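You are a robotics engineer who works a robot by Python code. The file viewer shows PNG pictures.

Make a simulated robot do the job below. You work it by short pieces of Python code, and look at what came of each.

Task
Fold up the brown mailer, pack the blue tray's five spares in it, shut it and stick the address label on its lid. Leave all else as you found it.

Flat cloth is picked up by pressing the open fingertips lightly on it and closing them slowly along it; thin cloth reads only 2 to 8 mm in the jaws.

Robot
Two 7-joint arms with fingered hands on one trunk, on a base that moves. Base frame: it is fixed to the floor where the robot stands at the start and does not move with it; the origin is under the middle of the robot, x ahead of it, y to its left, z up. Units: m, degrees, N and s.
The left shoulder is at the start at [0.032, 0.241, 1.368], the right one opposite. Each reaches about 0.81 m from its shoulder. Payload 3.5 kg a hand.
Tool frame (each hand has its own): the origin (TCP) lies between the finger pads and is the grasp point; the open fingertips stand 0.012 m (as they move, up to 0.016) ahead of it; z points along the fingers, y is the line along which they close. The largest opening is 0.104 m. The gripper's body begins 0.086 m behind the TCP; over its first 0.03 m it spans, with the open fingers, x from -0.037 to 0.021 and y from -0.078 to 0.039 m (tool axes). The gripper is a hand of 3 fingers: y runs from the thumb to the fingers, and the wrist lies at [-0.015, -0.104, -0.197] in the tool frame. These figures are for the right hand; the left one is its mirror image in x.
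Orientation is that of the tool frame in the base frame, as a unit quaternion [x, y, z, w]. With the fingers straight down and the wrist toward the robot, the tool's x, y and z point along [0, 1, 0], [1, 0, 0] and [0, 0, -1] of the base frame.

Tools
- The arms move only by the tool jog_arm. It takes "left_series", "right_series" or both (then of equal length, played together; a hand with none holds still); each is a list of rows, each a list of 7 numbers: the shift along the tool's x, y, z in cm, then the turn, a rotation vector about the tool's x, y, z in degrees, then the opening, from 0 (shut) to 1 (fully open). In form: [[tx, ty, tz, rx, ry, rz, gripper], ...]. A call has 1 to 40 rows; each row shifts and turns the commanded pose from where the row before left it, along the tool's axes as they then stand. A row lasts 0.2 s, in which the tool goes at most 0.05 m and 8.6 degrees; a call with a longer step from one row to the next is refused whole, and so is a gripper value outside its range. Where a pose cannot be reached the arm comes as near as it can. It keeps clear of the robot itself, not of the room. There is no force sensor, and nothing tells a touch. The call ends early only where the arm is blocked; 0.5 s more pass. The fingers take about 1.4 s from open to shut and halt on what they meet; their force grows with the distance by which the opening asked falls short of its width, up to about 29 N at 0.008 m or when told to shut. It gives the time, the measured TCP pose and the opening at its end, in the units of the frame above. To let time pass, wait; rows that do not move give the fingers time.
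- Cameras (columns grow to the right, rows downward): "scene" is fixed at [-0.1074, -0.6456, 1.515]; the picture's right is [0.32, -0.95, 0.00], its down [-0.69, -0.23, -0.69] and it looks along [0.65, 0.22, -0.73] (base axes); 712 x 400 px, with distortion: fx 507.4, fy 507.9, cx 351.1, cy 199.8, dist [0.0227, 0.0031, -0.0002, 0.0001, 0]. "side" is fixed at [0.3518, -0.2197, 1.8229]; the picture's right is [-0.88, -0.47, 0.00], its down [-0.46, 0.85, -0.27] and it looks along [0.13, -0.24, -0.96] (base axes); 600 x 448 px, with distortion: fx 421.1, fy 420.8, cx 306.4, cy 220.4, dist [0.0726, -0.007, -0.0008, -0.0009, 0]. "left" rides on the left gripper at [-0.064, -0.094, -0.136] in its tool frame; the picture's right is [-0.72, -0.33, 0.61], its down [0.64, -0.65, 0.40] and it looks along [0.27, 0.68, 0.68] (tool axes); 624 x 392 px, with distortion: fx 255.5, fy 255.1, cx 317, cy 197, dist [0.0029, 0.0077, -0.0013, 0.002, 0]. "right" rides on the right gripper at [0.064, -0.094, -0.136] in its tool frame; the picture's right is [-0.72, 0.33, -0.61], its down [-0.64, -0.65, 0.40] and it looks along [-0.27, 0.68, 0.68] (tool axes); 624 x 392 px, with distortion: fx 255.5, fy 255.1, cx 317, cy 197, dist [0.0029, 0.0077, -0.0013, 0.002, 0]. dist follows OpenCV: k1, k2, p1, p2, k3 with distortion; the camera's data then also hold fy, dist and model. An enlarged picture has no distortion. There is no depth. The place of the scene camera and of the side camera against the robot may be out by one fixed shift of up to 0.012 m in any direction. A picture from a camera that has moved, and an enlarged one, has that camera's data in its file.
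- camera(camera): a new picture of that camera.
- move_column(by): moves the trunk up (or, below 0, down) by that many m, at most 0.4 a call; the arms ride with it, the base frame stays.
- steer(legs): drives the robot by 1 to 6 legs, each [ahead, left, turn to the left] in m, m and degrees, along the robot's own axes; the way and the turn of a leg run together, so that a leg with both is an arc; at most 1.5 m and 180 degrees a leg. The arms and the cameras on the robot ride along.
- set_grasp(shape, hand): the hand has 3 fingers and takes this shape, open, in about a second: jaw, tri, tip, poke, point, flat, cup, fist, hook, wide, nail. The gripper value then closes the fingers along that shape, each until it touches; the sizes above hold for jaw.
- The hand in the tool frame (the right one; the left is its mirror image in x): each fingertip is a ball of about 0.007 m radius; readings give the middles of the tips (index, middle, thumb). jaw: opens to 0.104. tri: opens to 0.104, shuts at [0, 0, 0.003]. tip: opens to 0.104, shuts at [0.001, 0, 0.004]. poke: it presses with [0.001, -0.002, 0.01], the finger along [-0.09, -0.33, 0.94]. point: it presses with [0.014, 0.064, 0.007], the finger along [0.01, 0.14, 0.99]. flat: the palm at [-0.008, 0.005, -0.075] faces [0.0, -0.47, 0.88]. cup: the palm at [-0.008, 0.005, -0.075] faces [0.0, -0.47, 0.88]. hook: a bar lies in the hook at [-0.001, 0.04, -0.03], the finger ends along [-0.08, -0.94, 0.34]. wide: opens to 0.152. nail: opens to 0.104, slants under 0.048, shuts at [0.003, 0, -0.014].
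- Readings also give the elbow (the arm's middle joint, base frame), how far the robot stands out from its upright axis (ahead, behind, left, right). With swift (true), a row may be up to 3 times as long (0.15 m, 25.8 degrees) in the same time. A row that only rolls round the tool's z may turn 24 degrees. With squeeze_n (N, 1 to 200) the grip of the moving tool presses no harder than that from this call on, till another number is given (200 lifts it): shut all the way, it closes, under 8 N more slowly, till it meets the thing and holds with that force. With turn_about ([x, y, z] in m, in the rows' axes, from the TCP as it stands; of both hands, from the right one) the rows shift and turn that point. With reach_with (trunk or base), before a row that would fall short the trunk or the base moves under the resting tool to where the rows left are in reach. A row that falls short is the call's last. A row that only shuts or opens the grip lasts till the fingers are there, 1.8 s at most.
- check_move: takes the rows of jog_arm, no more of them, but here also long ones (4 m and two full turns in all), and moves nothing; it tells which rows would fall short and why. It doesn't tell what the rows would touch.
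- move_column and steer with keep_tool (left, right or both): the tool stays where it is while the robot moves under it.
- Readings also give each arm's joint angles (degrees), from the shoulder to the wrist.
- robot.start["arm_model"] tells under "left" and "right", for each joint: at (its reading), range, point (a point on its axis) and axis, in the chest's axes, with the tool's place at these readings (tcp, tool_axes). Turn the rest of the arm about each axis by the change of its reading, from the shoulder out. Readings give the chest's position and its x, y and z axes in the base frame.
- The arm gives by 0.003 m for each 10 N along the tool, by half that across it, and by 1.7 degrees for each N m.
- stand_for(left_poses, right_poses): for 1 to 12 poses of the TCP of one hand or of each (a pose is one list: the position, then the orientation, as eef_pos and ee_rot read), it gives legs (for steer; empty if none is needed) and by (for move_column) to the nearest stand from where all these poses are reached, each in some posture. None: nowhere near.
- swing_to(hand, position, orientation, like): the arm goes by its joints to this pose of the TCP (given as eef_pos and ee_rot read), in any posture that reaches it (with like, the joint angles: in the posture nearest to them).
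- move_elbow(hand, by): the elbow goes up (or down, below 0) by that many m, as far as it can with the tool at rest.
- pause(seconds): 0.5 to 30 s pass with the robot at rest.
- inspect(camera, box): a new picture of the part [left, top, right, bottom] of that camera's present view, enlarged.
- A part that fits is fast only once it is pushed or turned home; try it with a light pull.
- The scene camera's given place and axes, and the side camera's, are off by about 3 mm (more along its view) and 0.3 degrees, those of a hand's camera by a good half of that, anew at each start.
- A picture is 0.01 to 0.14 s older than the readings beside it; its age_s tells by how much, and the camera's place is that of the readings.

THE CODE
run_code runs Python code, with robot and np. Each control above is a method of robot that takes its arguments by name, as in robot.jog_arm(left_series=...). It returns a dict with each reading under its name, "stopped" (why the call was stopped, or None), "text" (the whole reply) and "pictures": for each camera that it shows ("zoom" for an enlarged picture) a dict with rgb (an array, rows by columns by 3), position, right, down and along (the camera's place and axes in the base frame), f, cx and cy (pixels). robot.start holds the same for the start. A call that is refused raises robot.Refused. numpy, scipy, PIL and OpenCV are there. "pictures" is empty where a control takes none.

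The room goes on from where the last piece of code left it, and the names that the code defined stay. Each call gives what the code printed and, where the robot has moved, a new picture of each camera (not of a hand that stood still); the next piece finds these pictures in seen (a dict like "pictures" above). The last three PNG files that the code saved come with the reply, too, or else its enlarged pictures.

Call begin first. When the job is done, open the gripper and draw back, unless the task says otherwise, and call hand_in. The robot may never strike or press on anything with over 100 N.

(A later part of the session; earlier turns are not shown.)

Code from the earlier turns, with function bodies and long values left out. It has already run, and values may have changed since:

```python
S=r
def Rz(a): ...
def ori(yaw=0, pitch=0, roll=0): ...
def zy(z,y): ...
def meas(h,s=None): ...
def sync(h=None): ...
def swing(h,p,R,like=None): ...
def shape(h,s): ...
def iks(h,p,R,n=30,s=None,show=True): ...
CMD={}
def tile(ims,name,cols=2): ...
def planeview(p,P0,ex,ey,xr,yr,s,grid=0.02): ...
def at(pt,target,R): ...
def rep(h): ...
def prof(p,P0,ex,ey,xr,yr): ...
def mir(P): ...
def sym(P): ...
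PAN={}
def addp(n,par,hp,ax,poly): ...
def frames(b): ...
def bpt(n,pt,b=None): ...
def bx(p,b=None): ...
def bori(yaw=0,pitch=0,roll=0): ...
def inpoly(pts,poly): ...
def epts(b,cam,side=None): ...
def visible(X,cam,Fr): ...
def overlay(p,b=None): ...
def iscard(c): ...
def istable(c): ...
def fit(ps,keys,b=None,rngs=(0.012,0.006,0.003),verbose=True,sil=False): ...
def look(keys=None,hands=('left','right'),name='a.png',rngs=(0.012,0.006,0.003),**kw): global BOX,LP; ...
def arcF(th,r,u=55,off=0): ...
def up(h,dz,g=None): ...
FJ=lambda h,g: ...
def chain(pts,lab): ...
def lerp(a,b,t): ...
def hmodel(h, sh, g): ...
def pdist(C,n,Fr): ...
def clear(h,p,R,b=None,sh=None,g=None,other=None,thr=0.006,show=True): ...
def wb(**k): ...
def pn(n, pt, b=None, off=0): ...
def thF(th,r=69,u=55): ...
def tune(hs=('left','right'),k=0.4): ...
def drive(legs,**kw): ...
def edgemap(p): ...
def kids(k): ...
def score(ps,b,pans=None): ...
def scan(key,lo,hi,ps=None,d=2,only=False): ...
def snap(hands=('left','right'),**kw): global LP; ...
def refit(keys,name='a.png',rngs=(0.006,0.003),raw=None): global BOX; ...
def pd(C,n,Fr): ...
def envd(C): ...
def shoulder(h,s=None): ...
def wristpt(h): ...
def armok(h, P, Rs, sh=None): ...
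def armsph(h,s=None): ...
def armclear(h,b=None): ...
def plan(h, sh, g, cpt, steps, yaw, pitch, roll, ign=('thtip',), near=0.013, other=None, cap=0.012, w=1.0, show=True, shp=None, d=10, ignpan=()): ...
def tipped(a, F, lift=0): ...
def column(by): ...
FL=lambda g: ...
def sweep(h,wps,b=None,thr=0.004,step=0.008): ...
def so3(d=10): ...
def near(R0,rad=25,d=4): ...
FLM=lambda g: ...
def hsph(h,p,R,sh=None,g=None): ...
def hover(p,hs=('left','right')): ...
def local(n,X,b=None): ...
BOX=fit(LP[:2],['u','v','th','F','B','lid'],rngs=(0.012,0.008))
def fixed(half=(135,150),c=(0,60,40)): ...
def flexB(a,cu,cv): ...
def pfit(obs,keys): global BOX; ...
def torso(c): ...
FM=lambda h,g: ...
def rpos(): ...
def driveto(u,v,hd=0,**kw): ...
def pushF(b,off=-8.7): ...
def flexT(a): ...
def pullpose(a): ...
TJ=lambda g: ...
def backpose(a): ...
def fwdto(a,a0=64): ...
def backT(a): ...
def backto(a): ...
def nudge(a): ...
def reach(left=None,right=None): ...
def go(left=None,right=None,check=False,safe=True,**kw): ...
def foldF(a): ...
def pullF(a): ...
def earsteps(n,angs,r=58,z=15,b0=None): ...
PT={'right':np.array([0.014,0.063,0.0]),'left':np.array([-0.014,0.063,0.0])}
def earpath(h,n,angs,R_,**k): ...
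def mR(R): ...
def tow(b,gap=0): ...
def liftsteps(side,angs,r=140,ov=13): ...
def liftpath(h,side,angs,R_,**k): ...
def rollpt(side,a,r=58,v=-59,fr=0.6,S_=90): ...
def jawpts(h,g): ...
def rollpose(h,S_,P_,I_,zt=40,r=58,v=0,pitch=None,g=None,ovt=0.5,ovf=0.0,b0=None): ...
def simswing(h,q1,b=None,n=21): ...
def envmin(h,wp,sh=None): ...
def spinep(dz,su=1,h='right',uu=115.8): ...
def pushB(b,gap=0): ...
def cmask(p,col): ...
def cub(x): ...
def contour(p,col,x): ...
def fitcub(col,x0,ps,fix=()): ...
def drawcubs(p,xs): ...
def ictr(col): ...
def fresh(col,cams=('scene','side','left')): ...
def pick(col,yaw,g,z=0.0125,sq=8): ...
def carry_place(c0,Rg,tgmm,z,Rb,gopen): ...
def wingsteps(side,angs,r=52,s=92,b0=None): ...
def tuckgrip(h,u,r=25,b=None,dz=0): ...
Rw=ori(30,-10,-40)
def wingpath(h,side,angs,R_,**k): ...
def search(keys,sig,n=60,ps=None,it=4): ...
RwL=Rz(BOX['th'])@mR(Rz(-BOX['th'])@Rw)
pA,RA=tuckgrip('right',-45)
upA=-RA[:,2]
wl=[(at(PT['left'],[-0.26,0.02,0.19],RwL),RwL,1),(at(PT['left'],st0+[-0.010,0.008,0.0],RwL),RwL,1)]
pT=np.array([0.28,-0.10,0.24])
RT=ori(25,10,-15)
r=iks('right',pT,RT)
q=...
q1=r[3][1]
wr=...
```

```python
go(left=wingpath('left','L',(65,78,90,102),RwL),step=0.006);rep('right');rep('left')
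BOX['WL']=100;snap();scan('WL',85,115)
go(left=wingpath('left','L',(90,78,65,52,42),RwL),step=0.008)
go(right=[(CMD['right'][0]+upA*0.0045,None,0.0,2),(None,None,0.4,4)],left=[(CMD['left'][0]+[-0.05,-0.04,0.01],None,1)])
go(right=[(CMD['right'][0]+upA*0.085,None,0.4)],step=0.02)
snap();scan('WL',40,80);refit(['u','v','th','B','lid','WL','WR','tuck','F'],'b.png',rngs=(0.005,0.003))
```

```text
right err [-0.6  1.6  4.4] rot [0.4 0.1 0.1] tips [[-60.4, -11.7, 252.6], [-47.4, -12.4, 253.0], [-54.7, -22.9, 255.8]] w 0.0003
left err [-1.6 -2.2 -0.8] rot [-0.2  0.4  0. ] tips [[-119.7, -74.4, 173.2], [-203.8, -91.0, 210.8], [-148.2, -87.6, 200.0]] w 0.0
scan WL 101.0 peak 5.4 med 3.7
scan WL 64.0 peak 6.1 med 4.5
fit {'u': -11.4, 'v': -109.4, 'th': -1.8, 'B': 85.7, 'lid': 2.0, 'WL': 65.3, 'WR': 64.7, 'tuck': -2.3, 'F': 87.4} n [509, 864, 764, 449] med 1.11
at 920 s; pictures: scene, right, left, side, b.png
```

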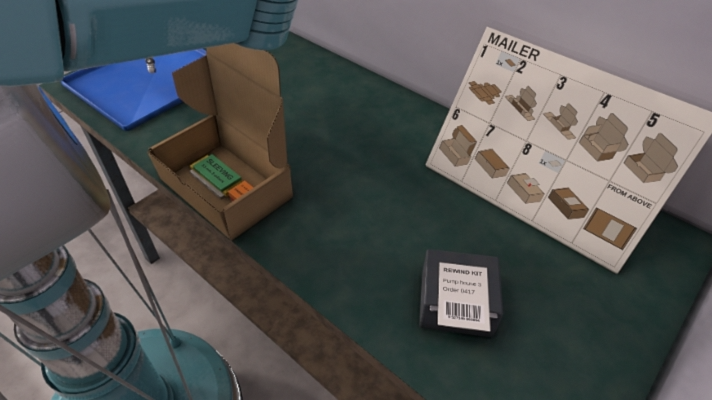

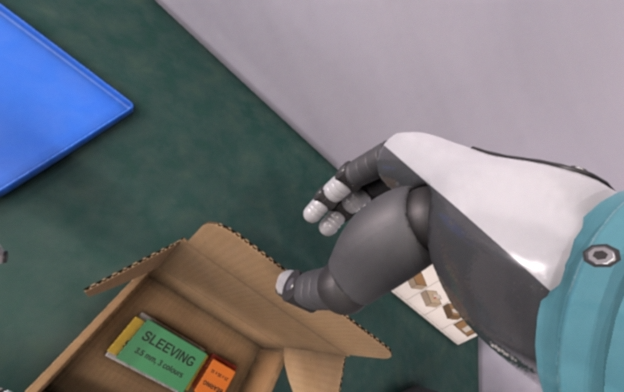

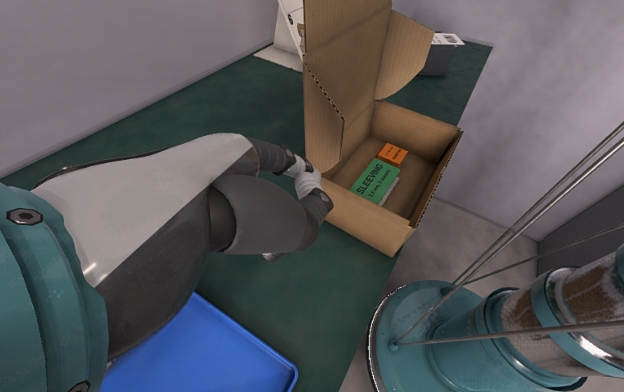

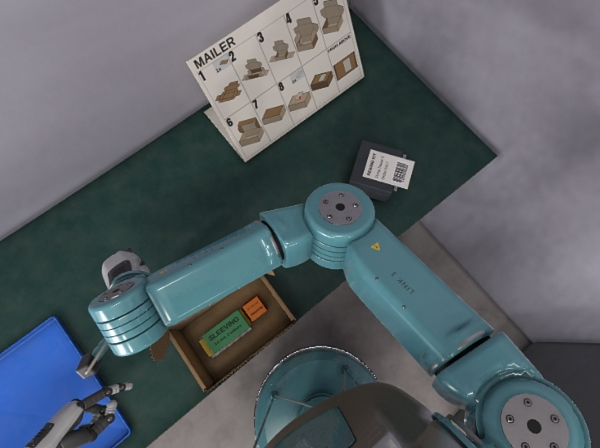

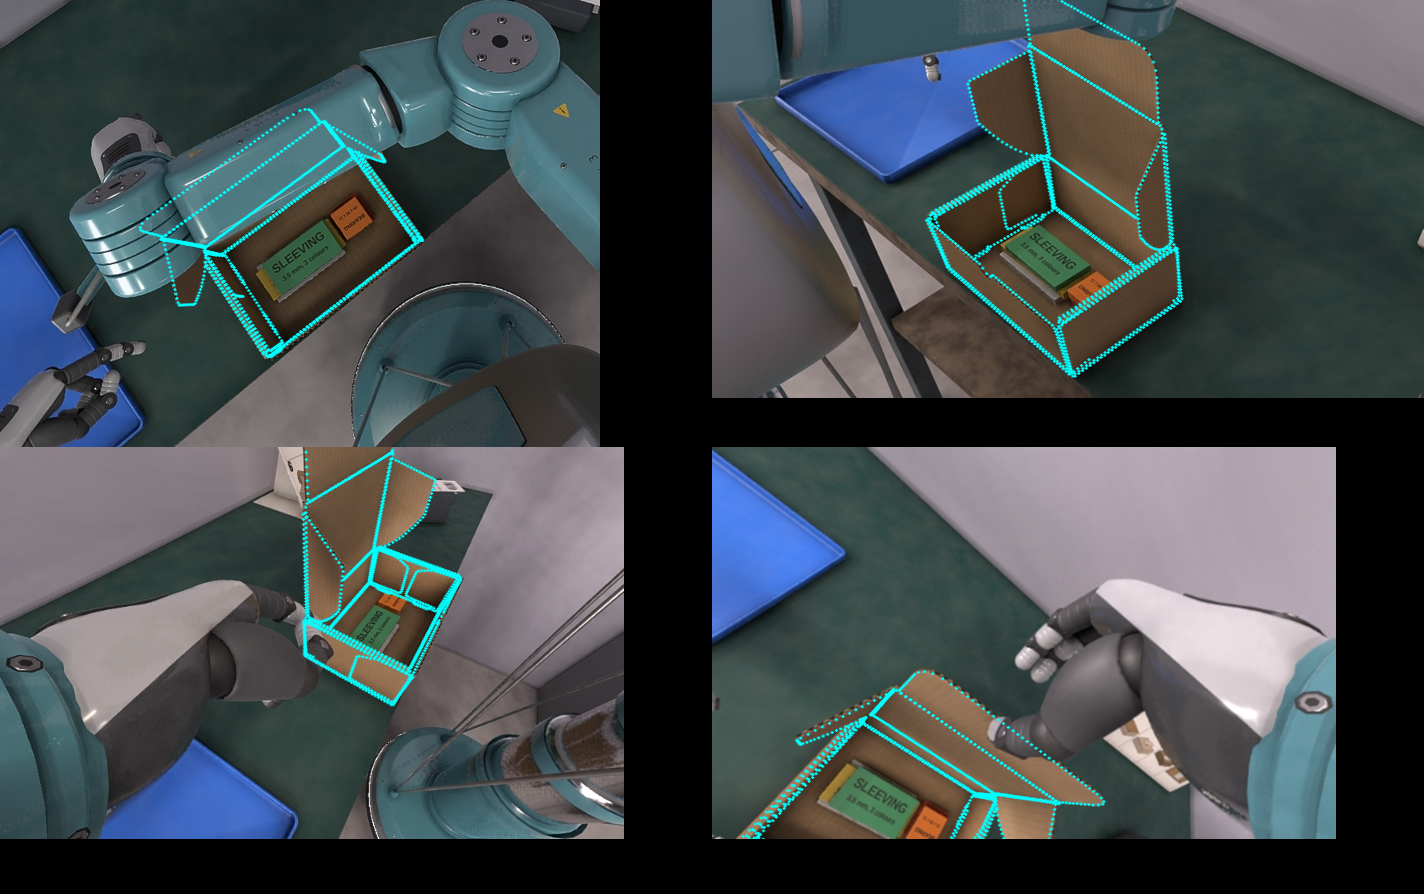

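```python
gT=0.4;fT=jawpts('right',gT)[0];RT=bori(10,-8,-5)
def tuckpose(a,lid,r=56,u=18,R_=None):
    b=wb(tuck=a,lid=lid);return b,(at(fT,pn('tuck',(u,306.2+r),b,-8.7),RT if R_ is None else R_),RT if R_ is None else R_,gT)
seqT=[(-14,2),(-2,2),(5,7),(20,8),(35,8),(50,8),(65,8),(80,8),(92,8)]
TW=[tuckpose(*x) for x in seqT]
for b,w in TW: print(b['tuck'],np.round(w[0]*1000),clear('right',w[0],w[1],b,'jaw',gT,thr=0.004,show=False))
C2=np.concatenate([hsph('right',w[0],w[1],'jaw',gT)[0][::2] for b,w in TW[::2]]);r2=np.concatenate([hsph('right',w[0],w[1],'jaw',gT)[1][::2] for b,w in TW[::2]])
stp=[(b,pn('lid',(-12,157+128),b,8.7)) for b in (wb(lid=8,tuck=0),wb(lid=8,tuck=92))]
for z_,y_ in [([0.42,0.9,0.0],[-0.9,0.42,0.0]),([0.42,0.87,0.25],[-0.9,0.42,0.0]),([0.5,0.85,0.15],[-0.6,0.25,0.7]),([0.5,0.87,0.0],[0,0,1]),([0.6,0.75,0.25],[-0.78,0.62,0.0])]:
    R_=zy(z_,y_);path=plan('left','point',1,PT['left'],stp,Rs=np.array([R_]),other=(C2,r2),shp=shoulder('left')+[0,-0.06,-0.05]);print(np.round(path[0][0]+R_@wristpt('left'),2))
print(S['left_joint angles'],shoulder('left'))
```

```text
-14 [ 12. -25. 289.] [('tuck', 'ixtip', -2.9), ('tuck', 'mdtip', 0.6)]
-2 [ 12. -36. 293.] [('tuck', 'ixtip', -2.7), ('tuck', 'mdtip', 0.5)]
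5 [ 11. -61. 294.] [('tuck', 'ixtip', -2.4), ('tuck', 'mdtip', 0.4)]
20 [ 10. -79. 292.] [('tuck', 'ixtip', -1.8), ('tuck', 'mdtip', 0.3)]
35 [ 10. -93. 286.] [('tuck', 'ixtip', -1.1), ('tuck', 'mdtip', 0.2)]
50 [  10. -104.  277.] [('tuck', 'ixtip', -0.3), ('tuck', 'mdtip', 0.1)]
65 [   9. -113.  266.] [('tuck', 'ixtip', 0.5), ('tuck', 'mdtip', -0.0)]
80 [   9. -119.  252.] [('tuck', 'ixtip', 1.3), ('tuck', 'mdtip', -0.1)]
92 [   9. -121.  240.] [('tuck', 'ixtip', 1.9), ('tuck', 'mdtip', -0.2)]
[ 0.42  0.91  0.   -0.91  0.42  0.  ] viol 99.0 arm -16 [-21. -44. 208.] [('lid', 'ixtip', 0.2)]
[ 0.42  0.91  0.   -0.91  0.42  0.  ] viol 99.0 arm -16 [-21. -44. 208.] [('lid', 'ixtip', 0.2)]
[ 0.05 -0.29  0.18]
[ 0.42  0.87  0.25 -0.9   0.43  0.  ] viol 99.0 arm -33 [-21. -44. 208.] [('lid', 'ixtip', 0.2)]
[ 0.42  0.87  0.25 -0.9   0.43  0.  ] viol 99.0 arm -33 [-21. -44. 208.] [('lid', 'ixtip', 0.2)]
[ 0.05 -0.28  0.13]
[ 0.5   0.85  0.15 -0.64  0.25  0.73] viol 99.0 arm -49 [-21. -44. 208.] [('F', 'wrist0', -34.4), ('lid', 'ixtip', 0.2)]
[ 0.5   0.85  0.15 -0.64  0.25  0.73] viol 99.0 arm -49 [-21. -44. 208.] [('F', 'wrist0', -34.4), ('lid', 'ixtip', 0.2)]
[-0.03 -0.24  0.04]
[0.5  0.87 0.   0.   0.   1.  ] viol 99.0 arm -15 [-21. -44. 208.] [('floor', 'wristtip', -1.7), ('F', 'wrist1', -34.4), ('F', 'cam', -14.9), ('lid', 'ixtip', 0.2), ('eFL', 'wrist1', -36.1), ('SL', 'wrist1', -38.0), ('PL', 'wrist0', -27.2), ('IL', 'wrist0', -35.2), ('table', 'wristtip', -2.8)]
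[0.5  0.87 0.   0.   0.   1.  ] viol 99.0 arm -15 [-21. -44. 208.] [('floor', 'wristtip', -1.7), ('F', 'wrist1', -34.4), ('F', 'cam', -14.9), ('lid', 'ixtip', 0.2), ('eFL', 'wrist1', -36.1), ('SL', 'wrist1', -38.0), ('PL', 'wrist0', -27.2), ('IL', 'wrist0', -35.2), ('table', 'wristtip', -2.8)]
[-0.14 -0.2   0.04]
[ 0.6   0.76  0.25 -0.78  0.62  0.  ] viol 2.2 arm -0 [-21. -44. 208.] [('lid', 'ixtip', 0.2)]
[ 0.6   0.76  0.25 -0.78  0.62  0.  ] viol 2.2 arm -0 [-21. -44. 208.] [('lid', 'ixtip', 0.2)]
[-0.01 -0.29  0.13]
[52.8, 65.8, -84.5, 93.8, 126.8, -43.8, -27.8] [-0.2653 -0.4381  0.5752]
at 920 s; pictures: none, as the robot has not moved
```

```python
shp=np.array([-0.25,-0.50,0.54])
stp=[(b,pn('lid',(-25,157+128),b,8.7)) for b in (wb(lid=8,tuck=0),wb(lid=8,tuck=92))]
Gs=[]
for az in range(20,71,10):
  for el in range(-10,31,10):
    for ro in range(0,360,15):
        z_=np.array([np.sin(np.radians(az))*np.cos(np.radians(el)),np.cos(np.radians(az))*np.cos(np.radians(el)),np.sin(np.radians(el))])
        Gs.append((az,el,ro,zy(z_,[0,0,1])@Rz(ro)))
res_=[]
for az,el,ro,R_ in Gs:
    P_=at(PT['left'],stp[0][1],R_);am,EL,Wp=armok('left',P_[None],R_[None],shp)
    if am[0]<15: continue
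    C,r,l=hsph('left',P_,R_,'point',1);k=np.linalg.norm(C-stp[0][1],axis=1)>0.016;d=1
    for b,_ in stp:
        Fr=frames(b);d=min(d,min((pd(C[k],n,Fr)-r[k]).min() for n in PAN))
    dh=(np.linalg.norm(C[::2,None]-C2[::2],axis=2)-r[::2,None]-r2[::2]).min()
    res_.append((round(d*1000,1),round(dh*1000),az,el,ro,round(am[0]),np.round(Wp[0],2),np.round(R_[:,1],2)))
res_.sort(key=lambda x:-min(x[0],x[1]*0.5))
for x in res_[:14]: print(x)
```

```text
(np.float64(12.4), 30, 50, 10, 285, 24, array([-0.07, -0.28,  0.1 ]), array([-0.66,  0.71,  0.25]))
(np.float64(12.1), 28, 50, 0, 285, 30, array([-0.09, -0.29,  0.14]), array([-0.62,  0.74,  0.26]))
(np.float64(12.0), 25, 40, 0, 285, 23, array([-0.04, -0.29,  0.14]), array([-0.74,  0.62,  0.26]))
(np.float64(12.4), 22, 50, 20, 270, 23, array([-0.06, -0.28,  0.11]), array([-0.64,  0.77, -0.  ]))
(np.float64(10.8), 32, 60, 0, 285, 30, array([-0.13, -0.27,  0.14]), array([-0.48,  0.84,  0.26]))
(np.float64(10.7), 36, 40, 0, 300, 16, array([-0.06, -0.28,  0.1 ]), array([-0.66,  0.56,  0.5 ]))
(np.float64(10.7), 27, 60, 20, 270, 30, array([-0.1 , -0.28,  0.11]), array([-0.5 ,  0.87, -0.  ]))
(np.float64(10.6), 34, 60, 10, 285, 30, array([-0.11, -0.27,  0.1 ]), array([-0.52,  0.81,  0.25]))
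(np.float64(10.0), 42, 40, -10, 315, 30, array([-0.1 , -0.27,  0.11]), array([-0.46,  0.55,  0.7 ]))
(np.float64(9.7), 39, 30, -10, 315, 18, array([-0.06, -0.28,  0.11]), array([-0.55,  0.46,  0.7 ]))
(np.float64(9.7), 46, 50, -10, 315, 30, array([-0.14, -0.26,  0.11]), array([-0.36,  0.62,  0.7 ]))
(np.float64(8.9), 42, 60, -10, 300, 30, array([-0.15, -0.26,  0.14]), array([-0.36,  0.79,  0.49]))
(np.float64(8.9), 25, 60, 10, 270, 30, array([-0.11, -0.28,  0.15]), array([-0.5 ,  0.87, -0.  ]))
(np.float64(8.9), 32, 70, 10, 270, 30, array([-0.15, -0.26,  0.15]), array([-0.34,  0.94, -0.  ]))
at 920 s; pictures: none, as the robot has not moved
```

```python
az,el,ro=50,0,285
RP=zy([np.sin(np.radians(az)),np.cos(np.radians(az)),0],[0,0,1])@Rz(ro)
go(right=[(np.array([0.02,-0.04,0.345]),RT,gT)],left=[(CMD['left'][0]+[-0.03,-0.03,0.0],None,1)])
driveto(-0.03,-0.545,0,keep_tool='both');sync('left');sync('right')
tA=stp[0][1]
wl=[(at(PT['left'],[-0.19,-0.17,0.21],RP),RP,1),(at(PT['left'],tA+[-0.02,-0.08,0],RP),RP,1),(at(PT['left'],tA,RP),RP,1)]
wr=[(TW[0][1][0]+[0,0.003,0.05],RT,gT),(TW[0][1][0]+[0,0.003,0],RT,gT)]
sweep('left',wl,thr=0.012);sweep('right',wr,thr=0.008)
go(left=wl,right=wr+[w for b,w in TW],check=True,step=0.045,astep=8.4)
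```

```text
base [ -30. -547.] -0.22394699116232175
sweep {}
sweep {}
["left hand would fall short: row 7, 8, 9, 10, 11 (row 7: the arm would meet the robot's body; short by 0.006 m and 0.0 degrees; another posture of the arm reaches the last pose; with reach_with the robot looks for a place from which the rows are in reach)"]
at 924 s; pictures: scene, right, left, side
```

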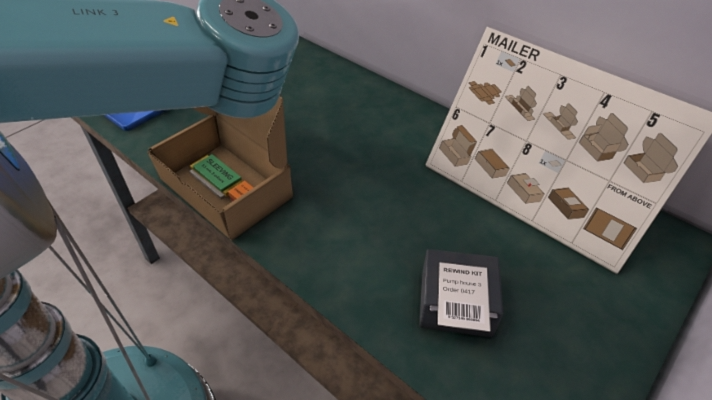

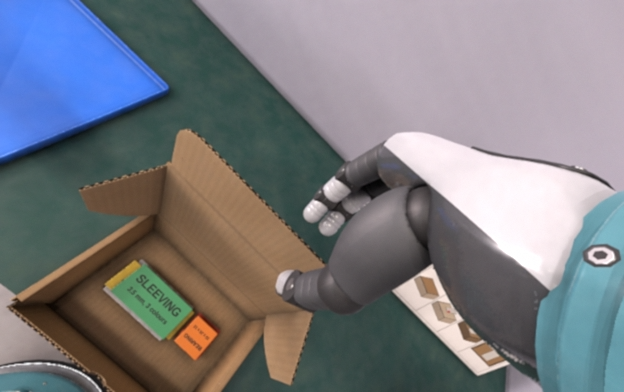

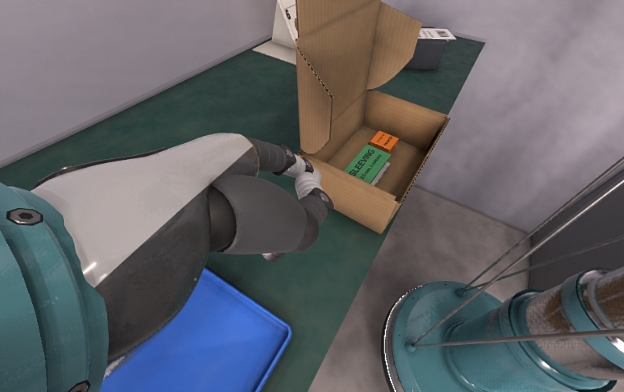

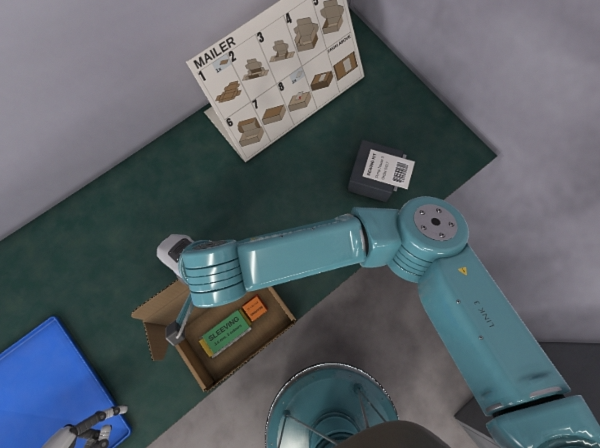

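```python
def Rp_(az,el,ro): return zy([np.sin(np.radians(az))*np.cos(np.radians(el)),np.cos(np.radians(az))*np.cos(np.radians(el)),np.sin(np.radians(el))],[0,0,1])@Rz(ro)
print(S['left_joint angles'],np.round(CMD['left'][0],3))
for a in [(50,0,285),(60,0,285),(60,-10,300),(50,-10,315),(70,10,270)]:
    R_=Rp_(*a)
    w=[(at(PT['left'],[-0.19,-0.135,0.215],R_),R_,1),(at(PT['left'],[-0.10,-0.125,0.21],R_),R_,1),(at(PT['left'],tA+[-0.015,-0.04,0],R_),R_,1),(at(PT['left'],tA,R_),R_,1)]
    print(a);sweep('left',w,thr=0.012);go(left=w,check=True,step=0.045,astep=8.4)
```

```text
[55.3, 60.5, -82.8, 80.1, 130.7, -52.1, -33.1] [-0.292 -0.159  0.183]
(50, 0, 285)
sweep {}
["left hand would fall short: row 7, 8, 9, 10, 11 (row 7: the arm would meet the robot's body; short by 0.008 m and 0.0 degrees; another posture of the arm reaches the last pose; with reach_with the robot looks for a place from which the rows are in reach)"]
(60, 0, 285)
sweep {}
["left hand would fall short: row 10, 11 (row 10: the arm would meet the robot's body; short by 0.032 m and 0.0 degrees; another posture of the arm reaches the last pose; with reach_with the robot looks for a place from which the rows are in reach)"]
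(60, -10, 300)
sweep {}
['every row is in reach']
(50, -10, 315)
sweep {('F', 'wr'): (9.9, [-19, -76, 154])}
["left hand would fall short: row 9, 10, 11 (row 9: the arm would meet the robot's body; short by 0.009 m and 0.0 degrees; another posture of the arm reaches the last pose; with reach_with the robot looks for a place from which the rows are in reach)"]
(70, 10, 270)
sweep {}
['every row is in reach']
at 924 s; pictures: scene, side
```

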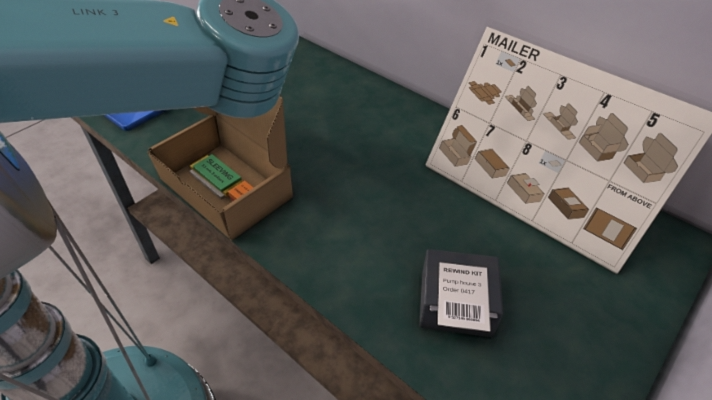

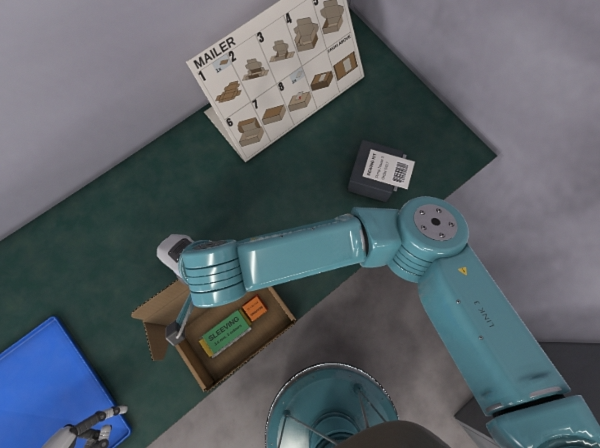

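```python
RP=Rp_(60,-10,300)
wlP=[(at(PT['left'],[-0.19,-0.135,0.215],RP),RP,1),(at(PT['left'],[-0.10,-0.125,0.21],RP),RP,1),(at(PT['left'],tA+[-0.015,-0.04,0],RP),RP,1),(at(PT['left'],tA,RP),RP,1)]
go(left=wlP,right=wr,step=0.02);tune('left');tune('right');rep('left');rep('right')
go(right=[w for b,w in TW[:5]],step=0.006);rep('right');rep('left')
BOX.update(lid=8.,tuck=35.);snap();scan('tuck',10,55);refit(['u','v','th','B','lid','tuck'],'a.png',rngs=(0.006,0.003))
```

```text
left err [ 0.9 -1.6  1.1] rot [-0.1 -0.1 -0.1] tips [[-32.3, -46.2, 209.2], [-65.9, -121.3, 164.2], [-43.5, -85.0, 201.7]] w 0.0
right err [ 0.3 -0.4 -0.4] rot [ 0.1 -0.   0. ] tips [[2.0, 3.3, 280.7], [19.0, 6.5, 279.9], [16.3, -51.5, 289.4]] w 0.0422
right err [1.2 1.2 1.2] rot [ 0.5  0.1 -0.3] tips [[0.3, -64.7, 281.1], [17.7, -62.4, 279.5], [14.8, -120.5, 288.6]] w 0.0427
left err [ 0.9 -2.7  0.3] rot [ 0.4 -0.   0.1] tips [[-31.1, -48.7, 207.7], [-65.7, -122.6, 163.2], [-43.4, -86.6, 201.0]] w 0.0958
scan tuck 30.0 peak 6.4 med 3.4
fit {'u': -9.9, 'v': -109.2, 'th': -2.5, 'B': 84.9, 'lid': 12.0, 'tuck': 21.5} n [377, 502, 197, 430] med 0.91
at 932 s; pictures: scene, right, left, side, a.png
```

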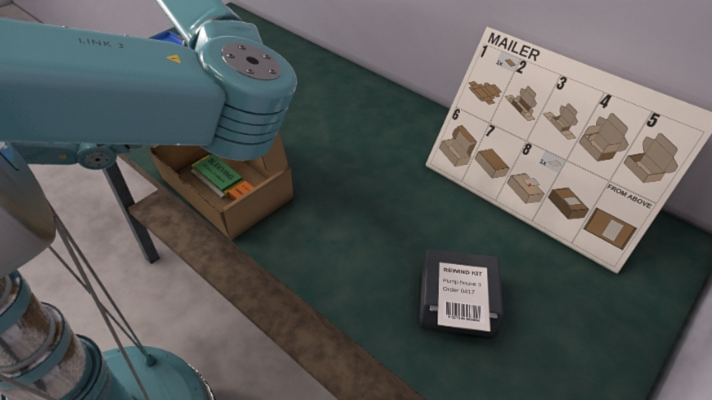

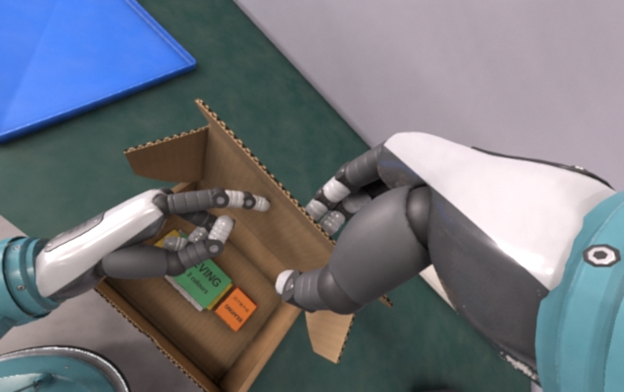

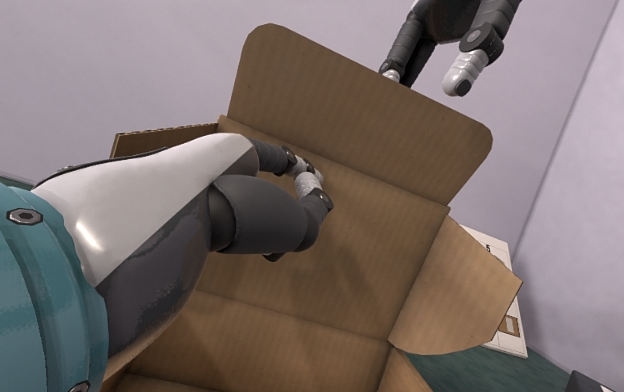

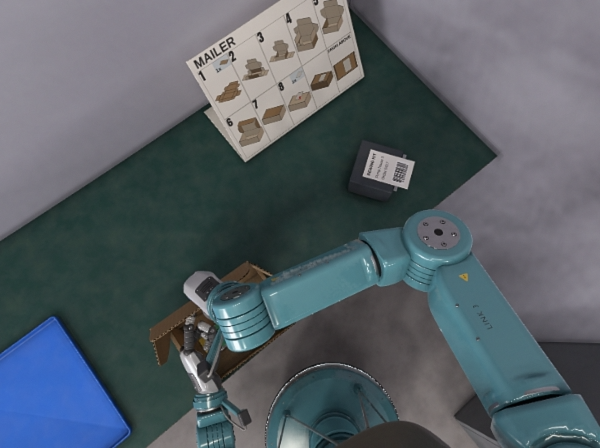

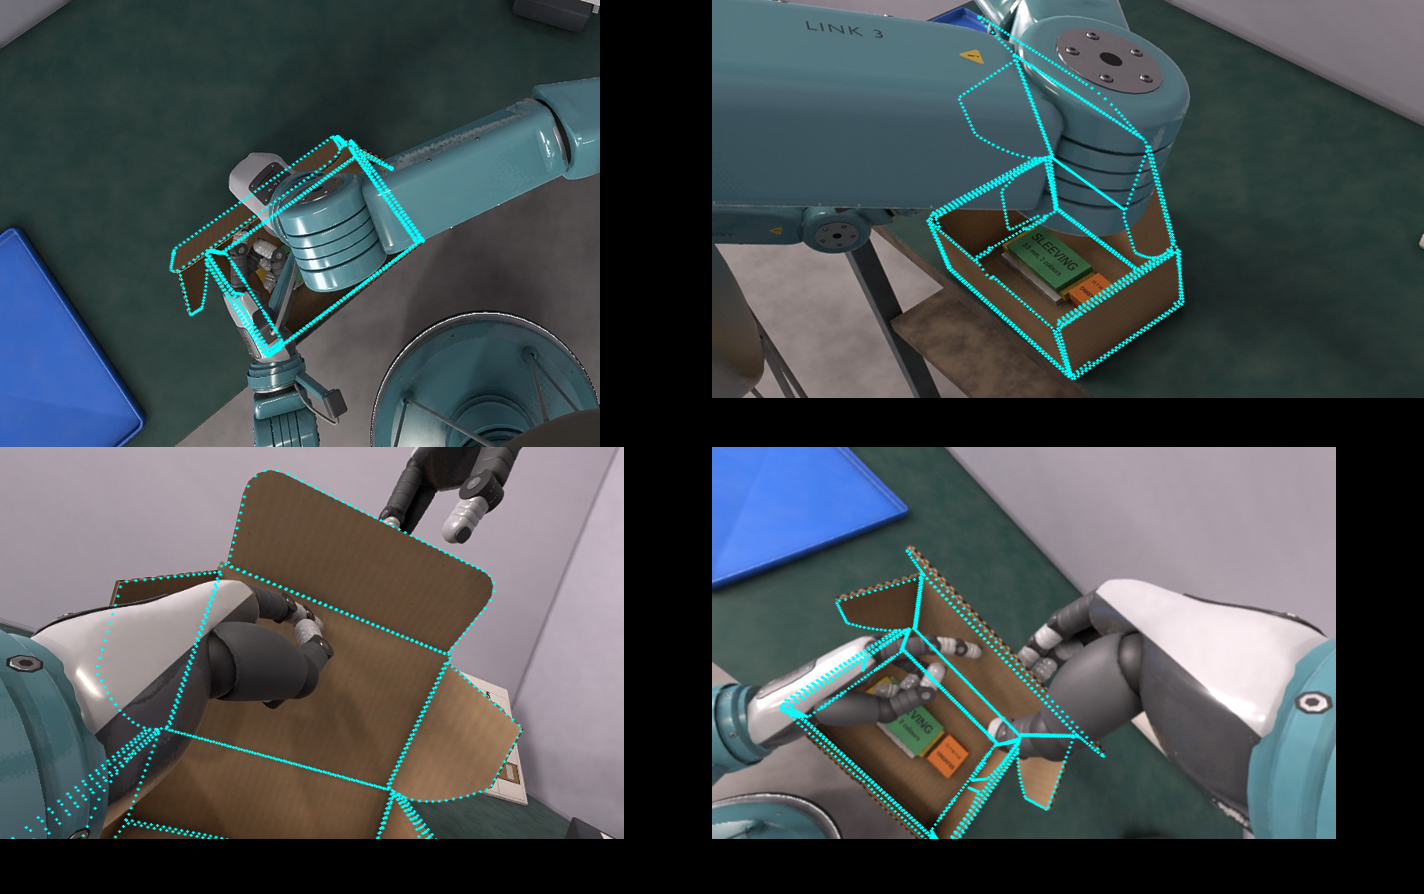

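```python
TW2=[tuckpose(a,12) for a in (35,48,60,72,82,90)]
pm,Rm=meas('left');print(clear('left',pm,Rm,TW2[-1][0],other=TW2[-1][1][:2],thr=0.012,show=False))
go(right=[w for b,w in TW2[:3]],step=0.006);rep('right')
BOX.update(tuck=58.);snap();scan('tuck',40,70);refit(['u','v','th','B','lid','tuck'],'a.png',rngs=(0.006,0.003))
TW2=[tuckpose(a,BOX['lid']) for a in (72,82,90)]
go(right=[w for b,w in TW2],step=0.006);rep('right')
BOX.update(tuck=88.);snap();scan('tuck',70,100);refit(['u','v','th','B','lid','tuck'],'b.png',rngs=(0.006,0.003))
```

```text
[('lid', 'ixtip', -1.3), ('tuck', 'ix1', 6.5), ('tuck', 'palm0', 9.4)]
right err [1.  0.3 1.5] rot [ 0.6  0.2 -0.2] tips [[3.1, -95.4, 261.0], [18.4, -90.1, 259.8], [15.6, -148.2, 268.8]] w 0.041
scan tuck 58.0 peak 8.6 med 4.4
fit {'u': -10.2, 'v': -103.9, 'th': -4.6, 'B': 84.7, 'lid': 13.7, 'tuck': 57.3} n [392, 394, 296, 400] med 0.83
right err [1.5 0.4 1.6] rot [ 0.5 -0.  -0.2] tips [[1.5, -100.5, 231.1], [18.2, -99.2, 229.1], [15.4, -155.8, 238.9]] w 0.0423
scan tuck 86.0 peak 8.6 med 5.2
fit {'u': -10.3, 'v': -102.8, 'th': -4.6, 'B': 86.2, 'lid': 10.9, 'tuck': 90.2} n [430, 328, 310, 427] med 0.78
at 936 s; pictures: scene, right, left, side, a.png, b.png
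```

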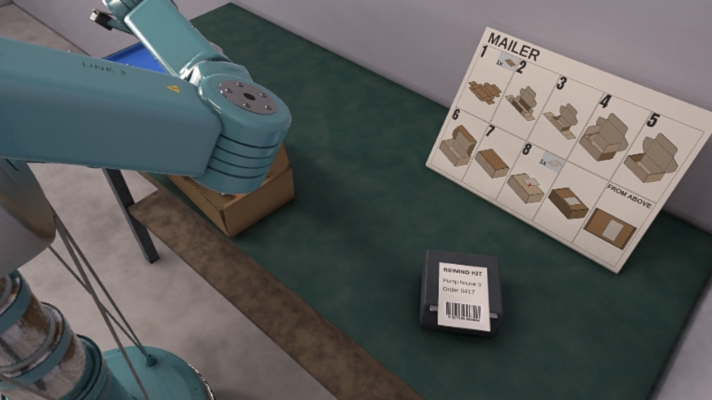

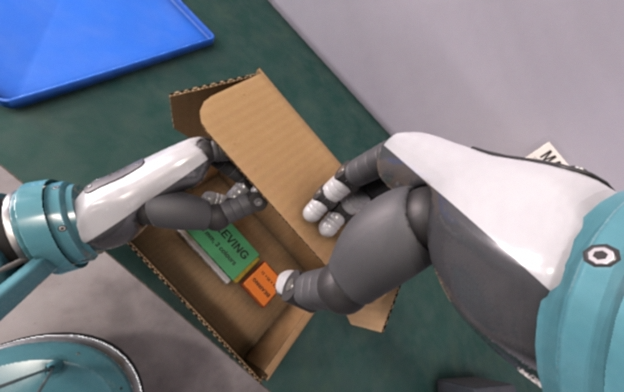

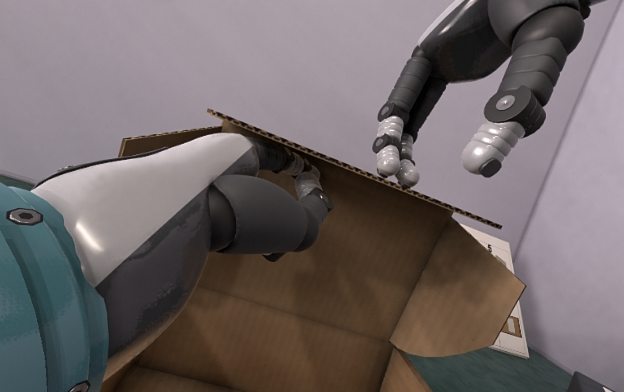

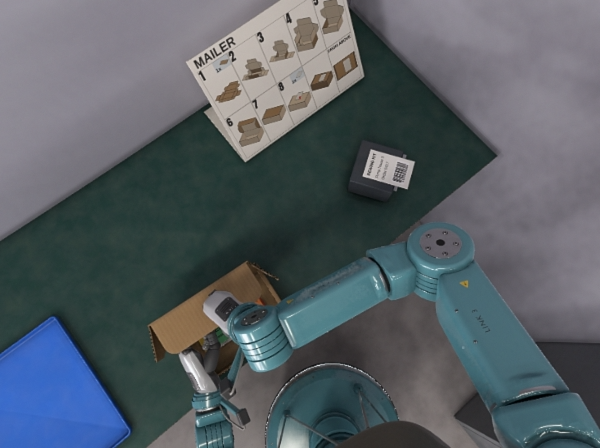

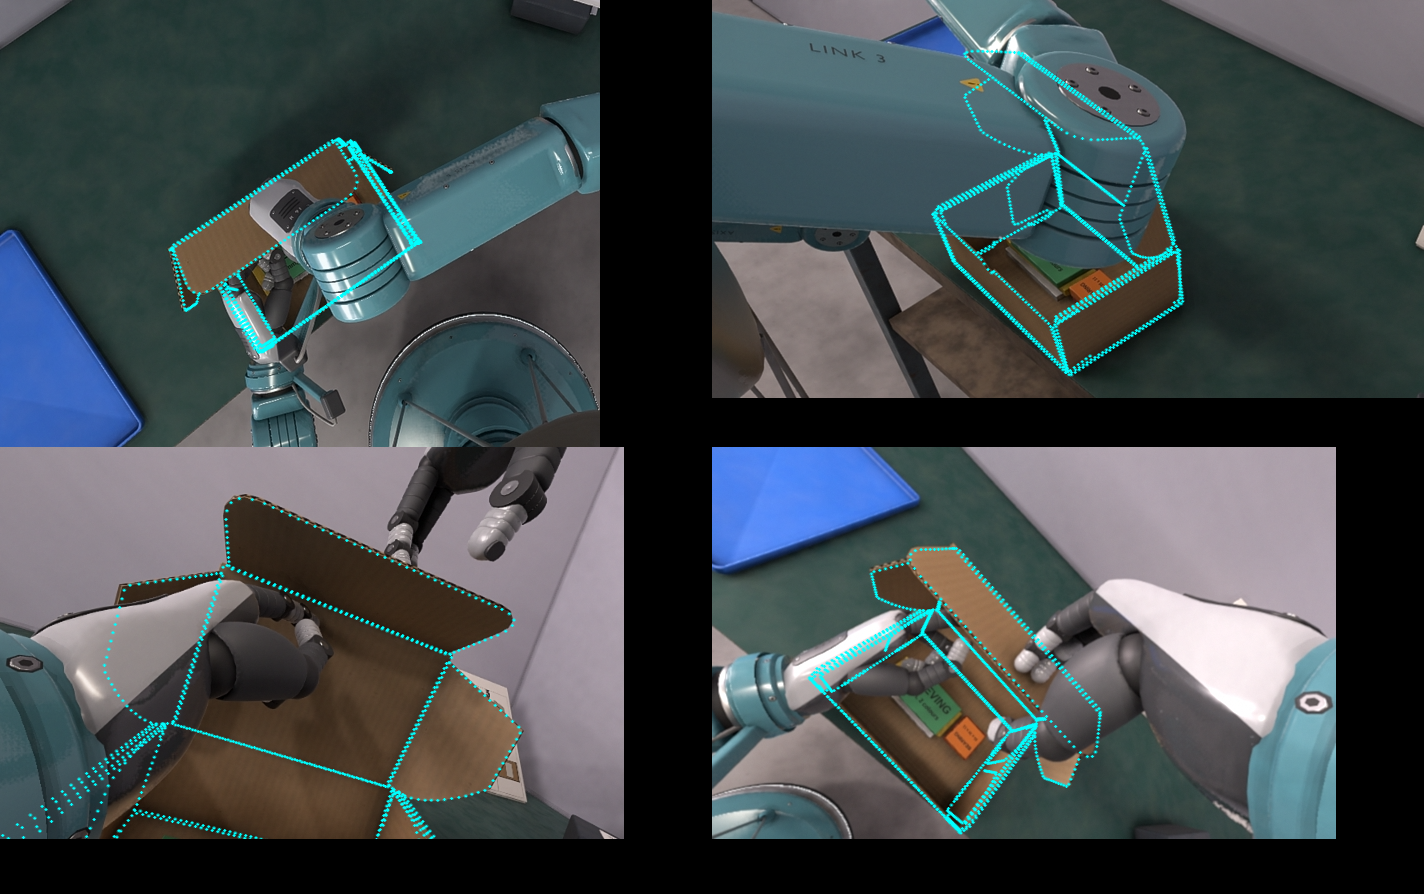

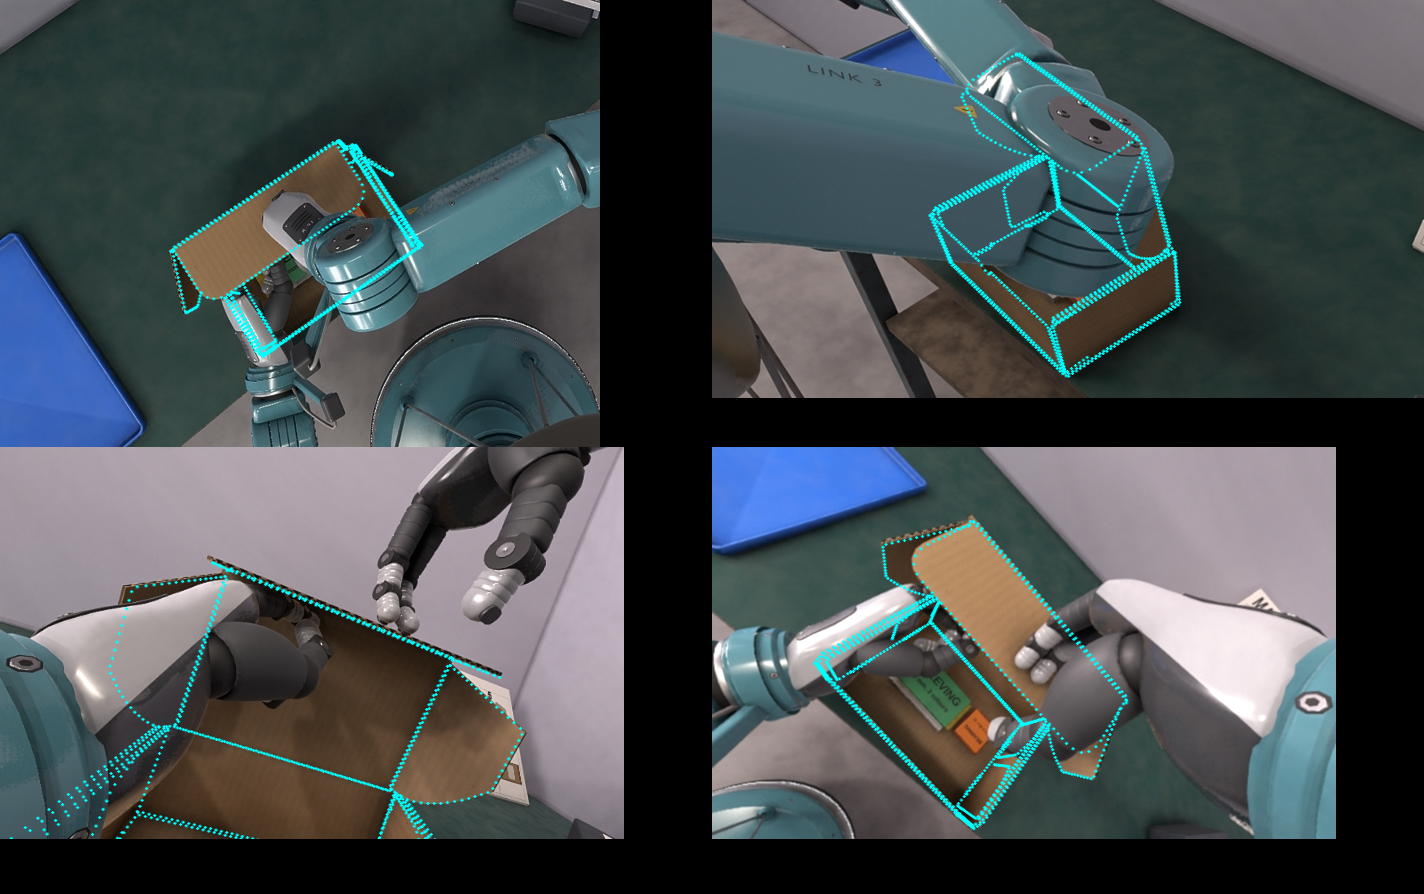

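```python
wr=[tuckpose(a,l)[1] for a,l in ((78,12),(65,10),(52,8),(42,6))]
wr+=[(wr[-1][0]+[0,0,0.035],RT,gT)]
go(right=wr,step=0.008)
wl=[wlP[2],wlP[1],wlP[0],(at(PT['left'],[-0.24,-0.12,0.20],RwL),RwL,1)]
wr=[(np.array([0.20,-0.09,0.30]),ori(20,0,-20),gT),(at(PT['right'],[0.22,-0.11,0.20],Rw),Rw,gT)]
BOX.update(tuck=50.,lid=4.)
sweep('left',wl,thr=0.012);sweep('right',wr,thr=0.012)
go(left=wl,right=wr,step=0.02)
shape('right','point')
snap();scan('lid',-2,16,d=1);scan('tuck',30,70);refit(['u','v','th','B','lid','tuck','WL','WR','F'],'a.png',rngs=(0.005,0.003),raw='b.png')
```

```text
sweep {}
sweep {}
scan lid 3.0 peak 24.4 med 12.3
scan tuck 54.0 peak 10.2 med 4.9
fit {'u': -10.9, 'v': -102.3, 'th': -4.8, 'B': 85.7, 'lid': 2.2, 'tuck': 56.2, 'WL': 63.7, 'WR': 64.9, 'F': 86.4} n [957, 699, 827, 848] med 0.96
at 946 s; pictures: scene, right, left, side, a.png, b.png
```

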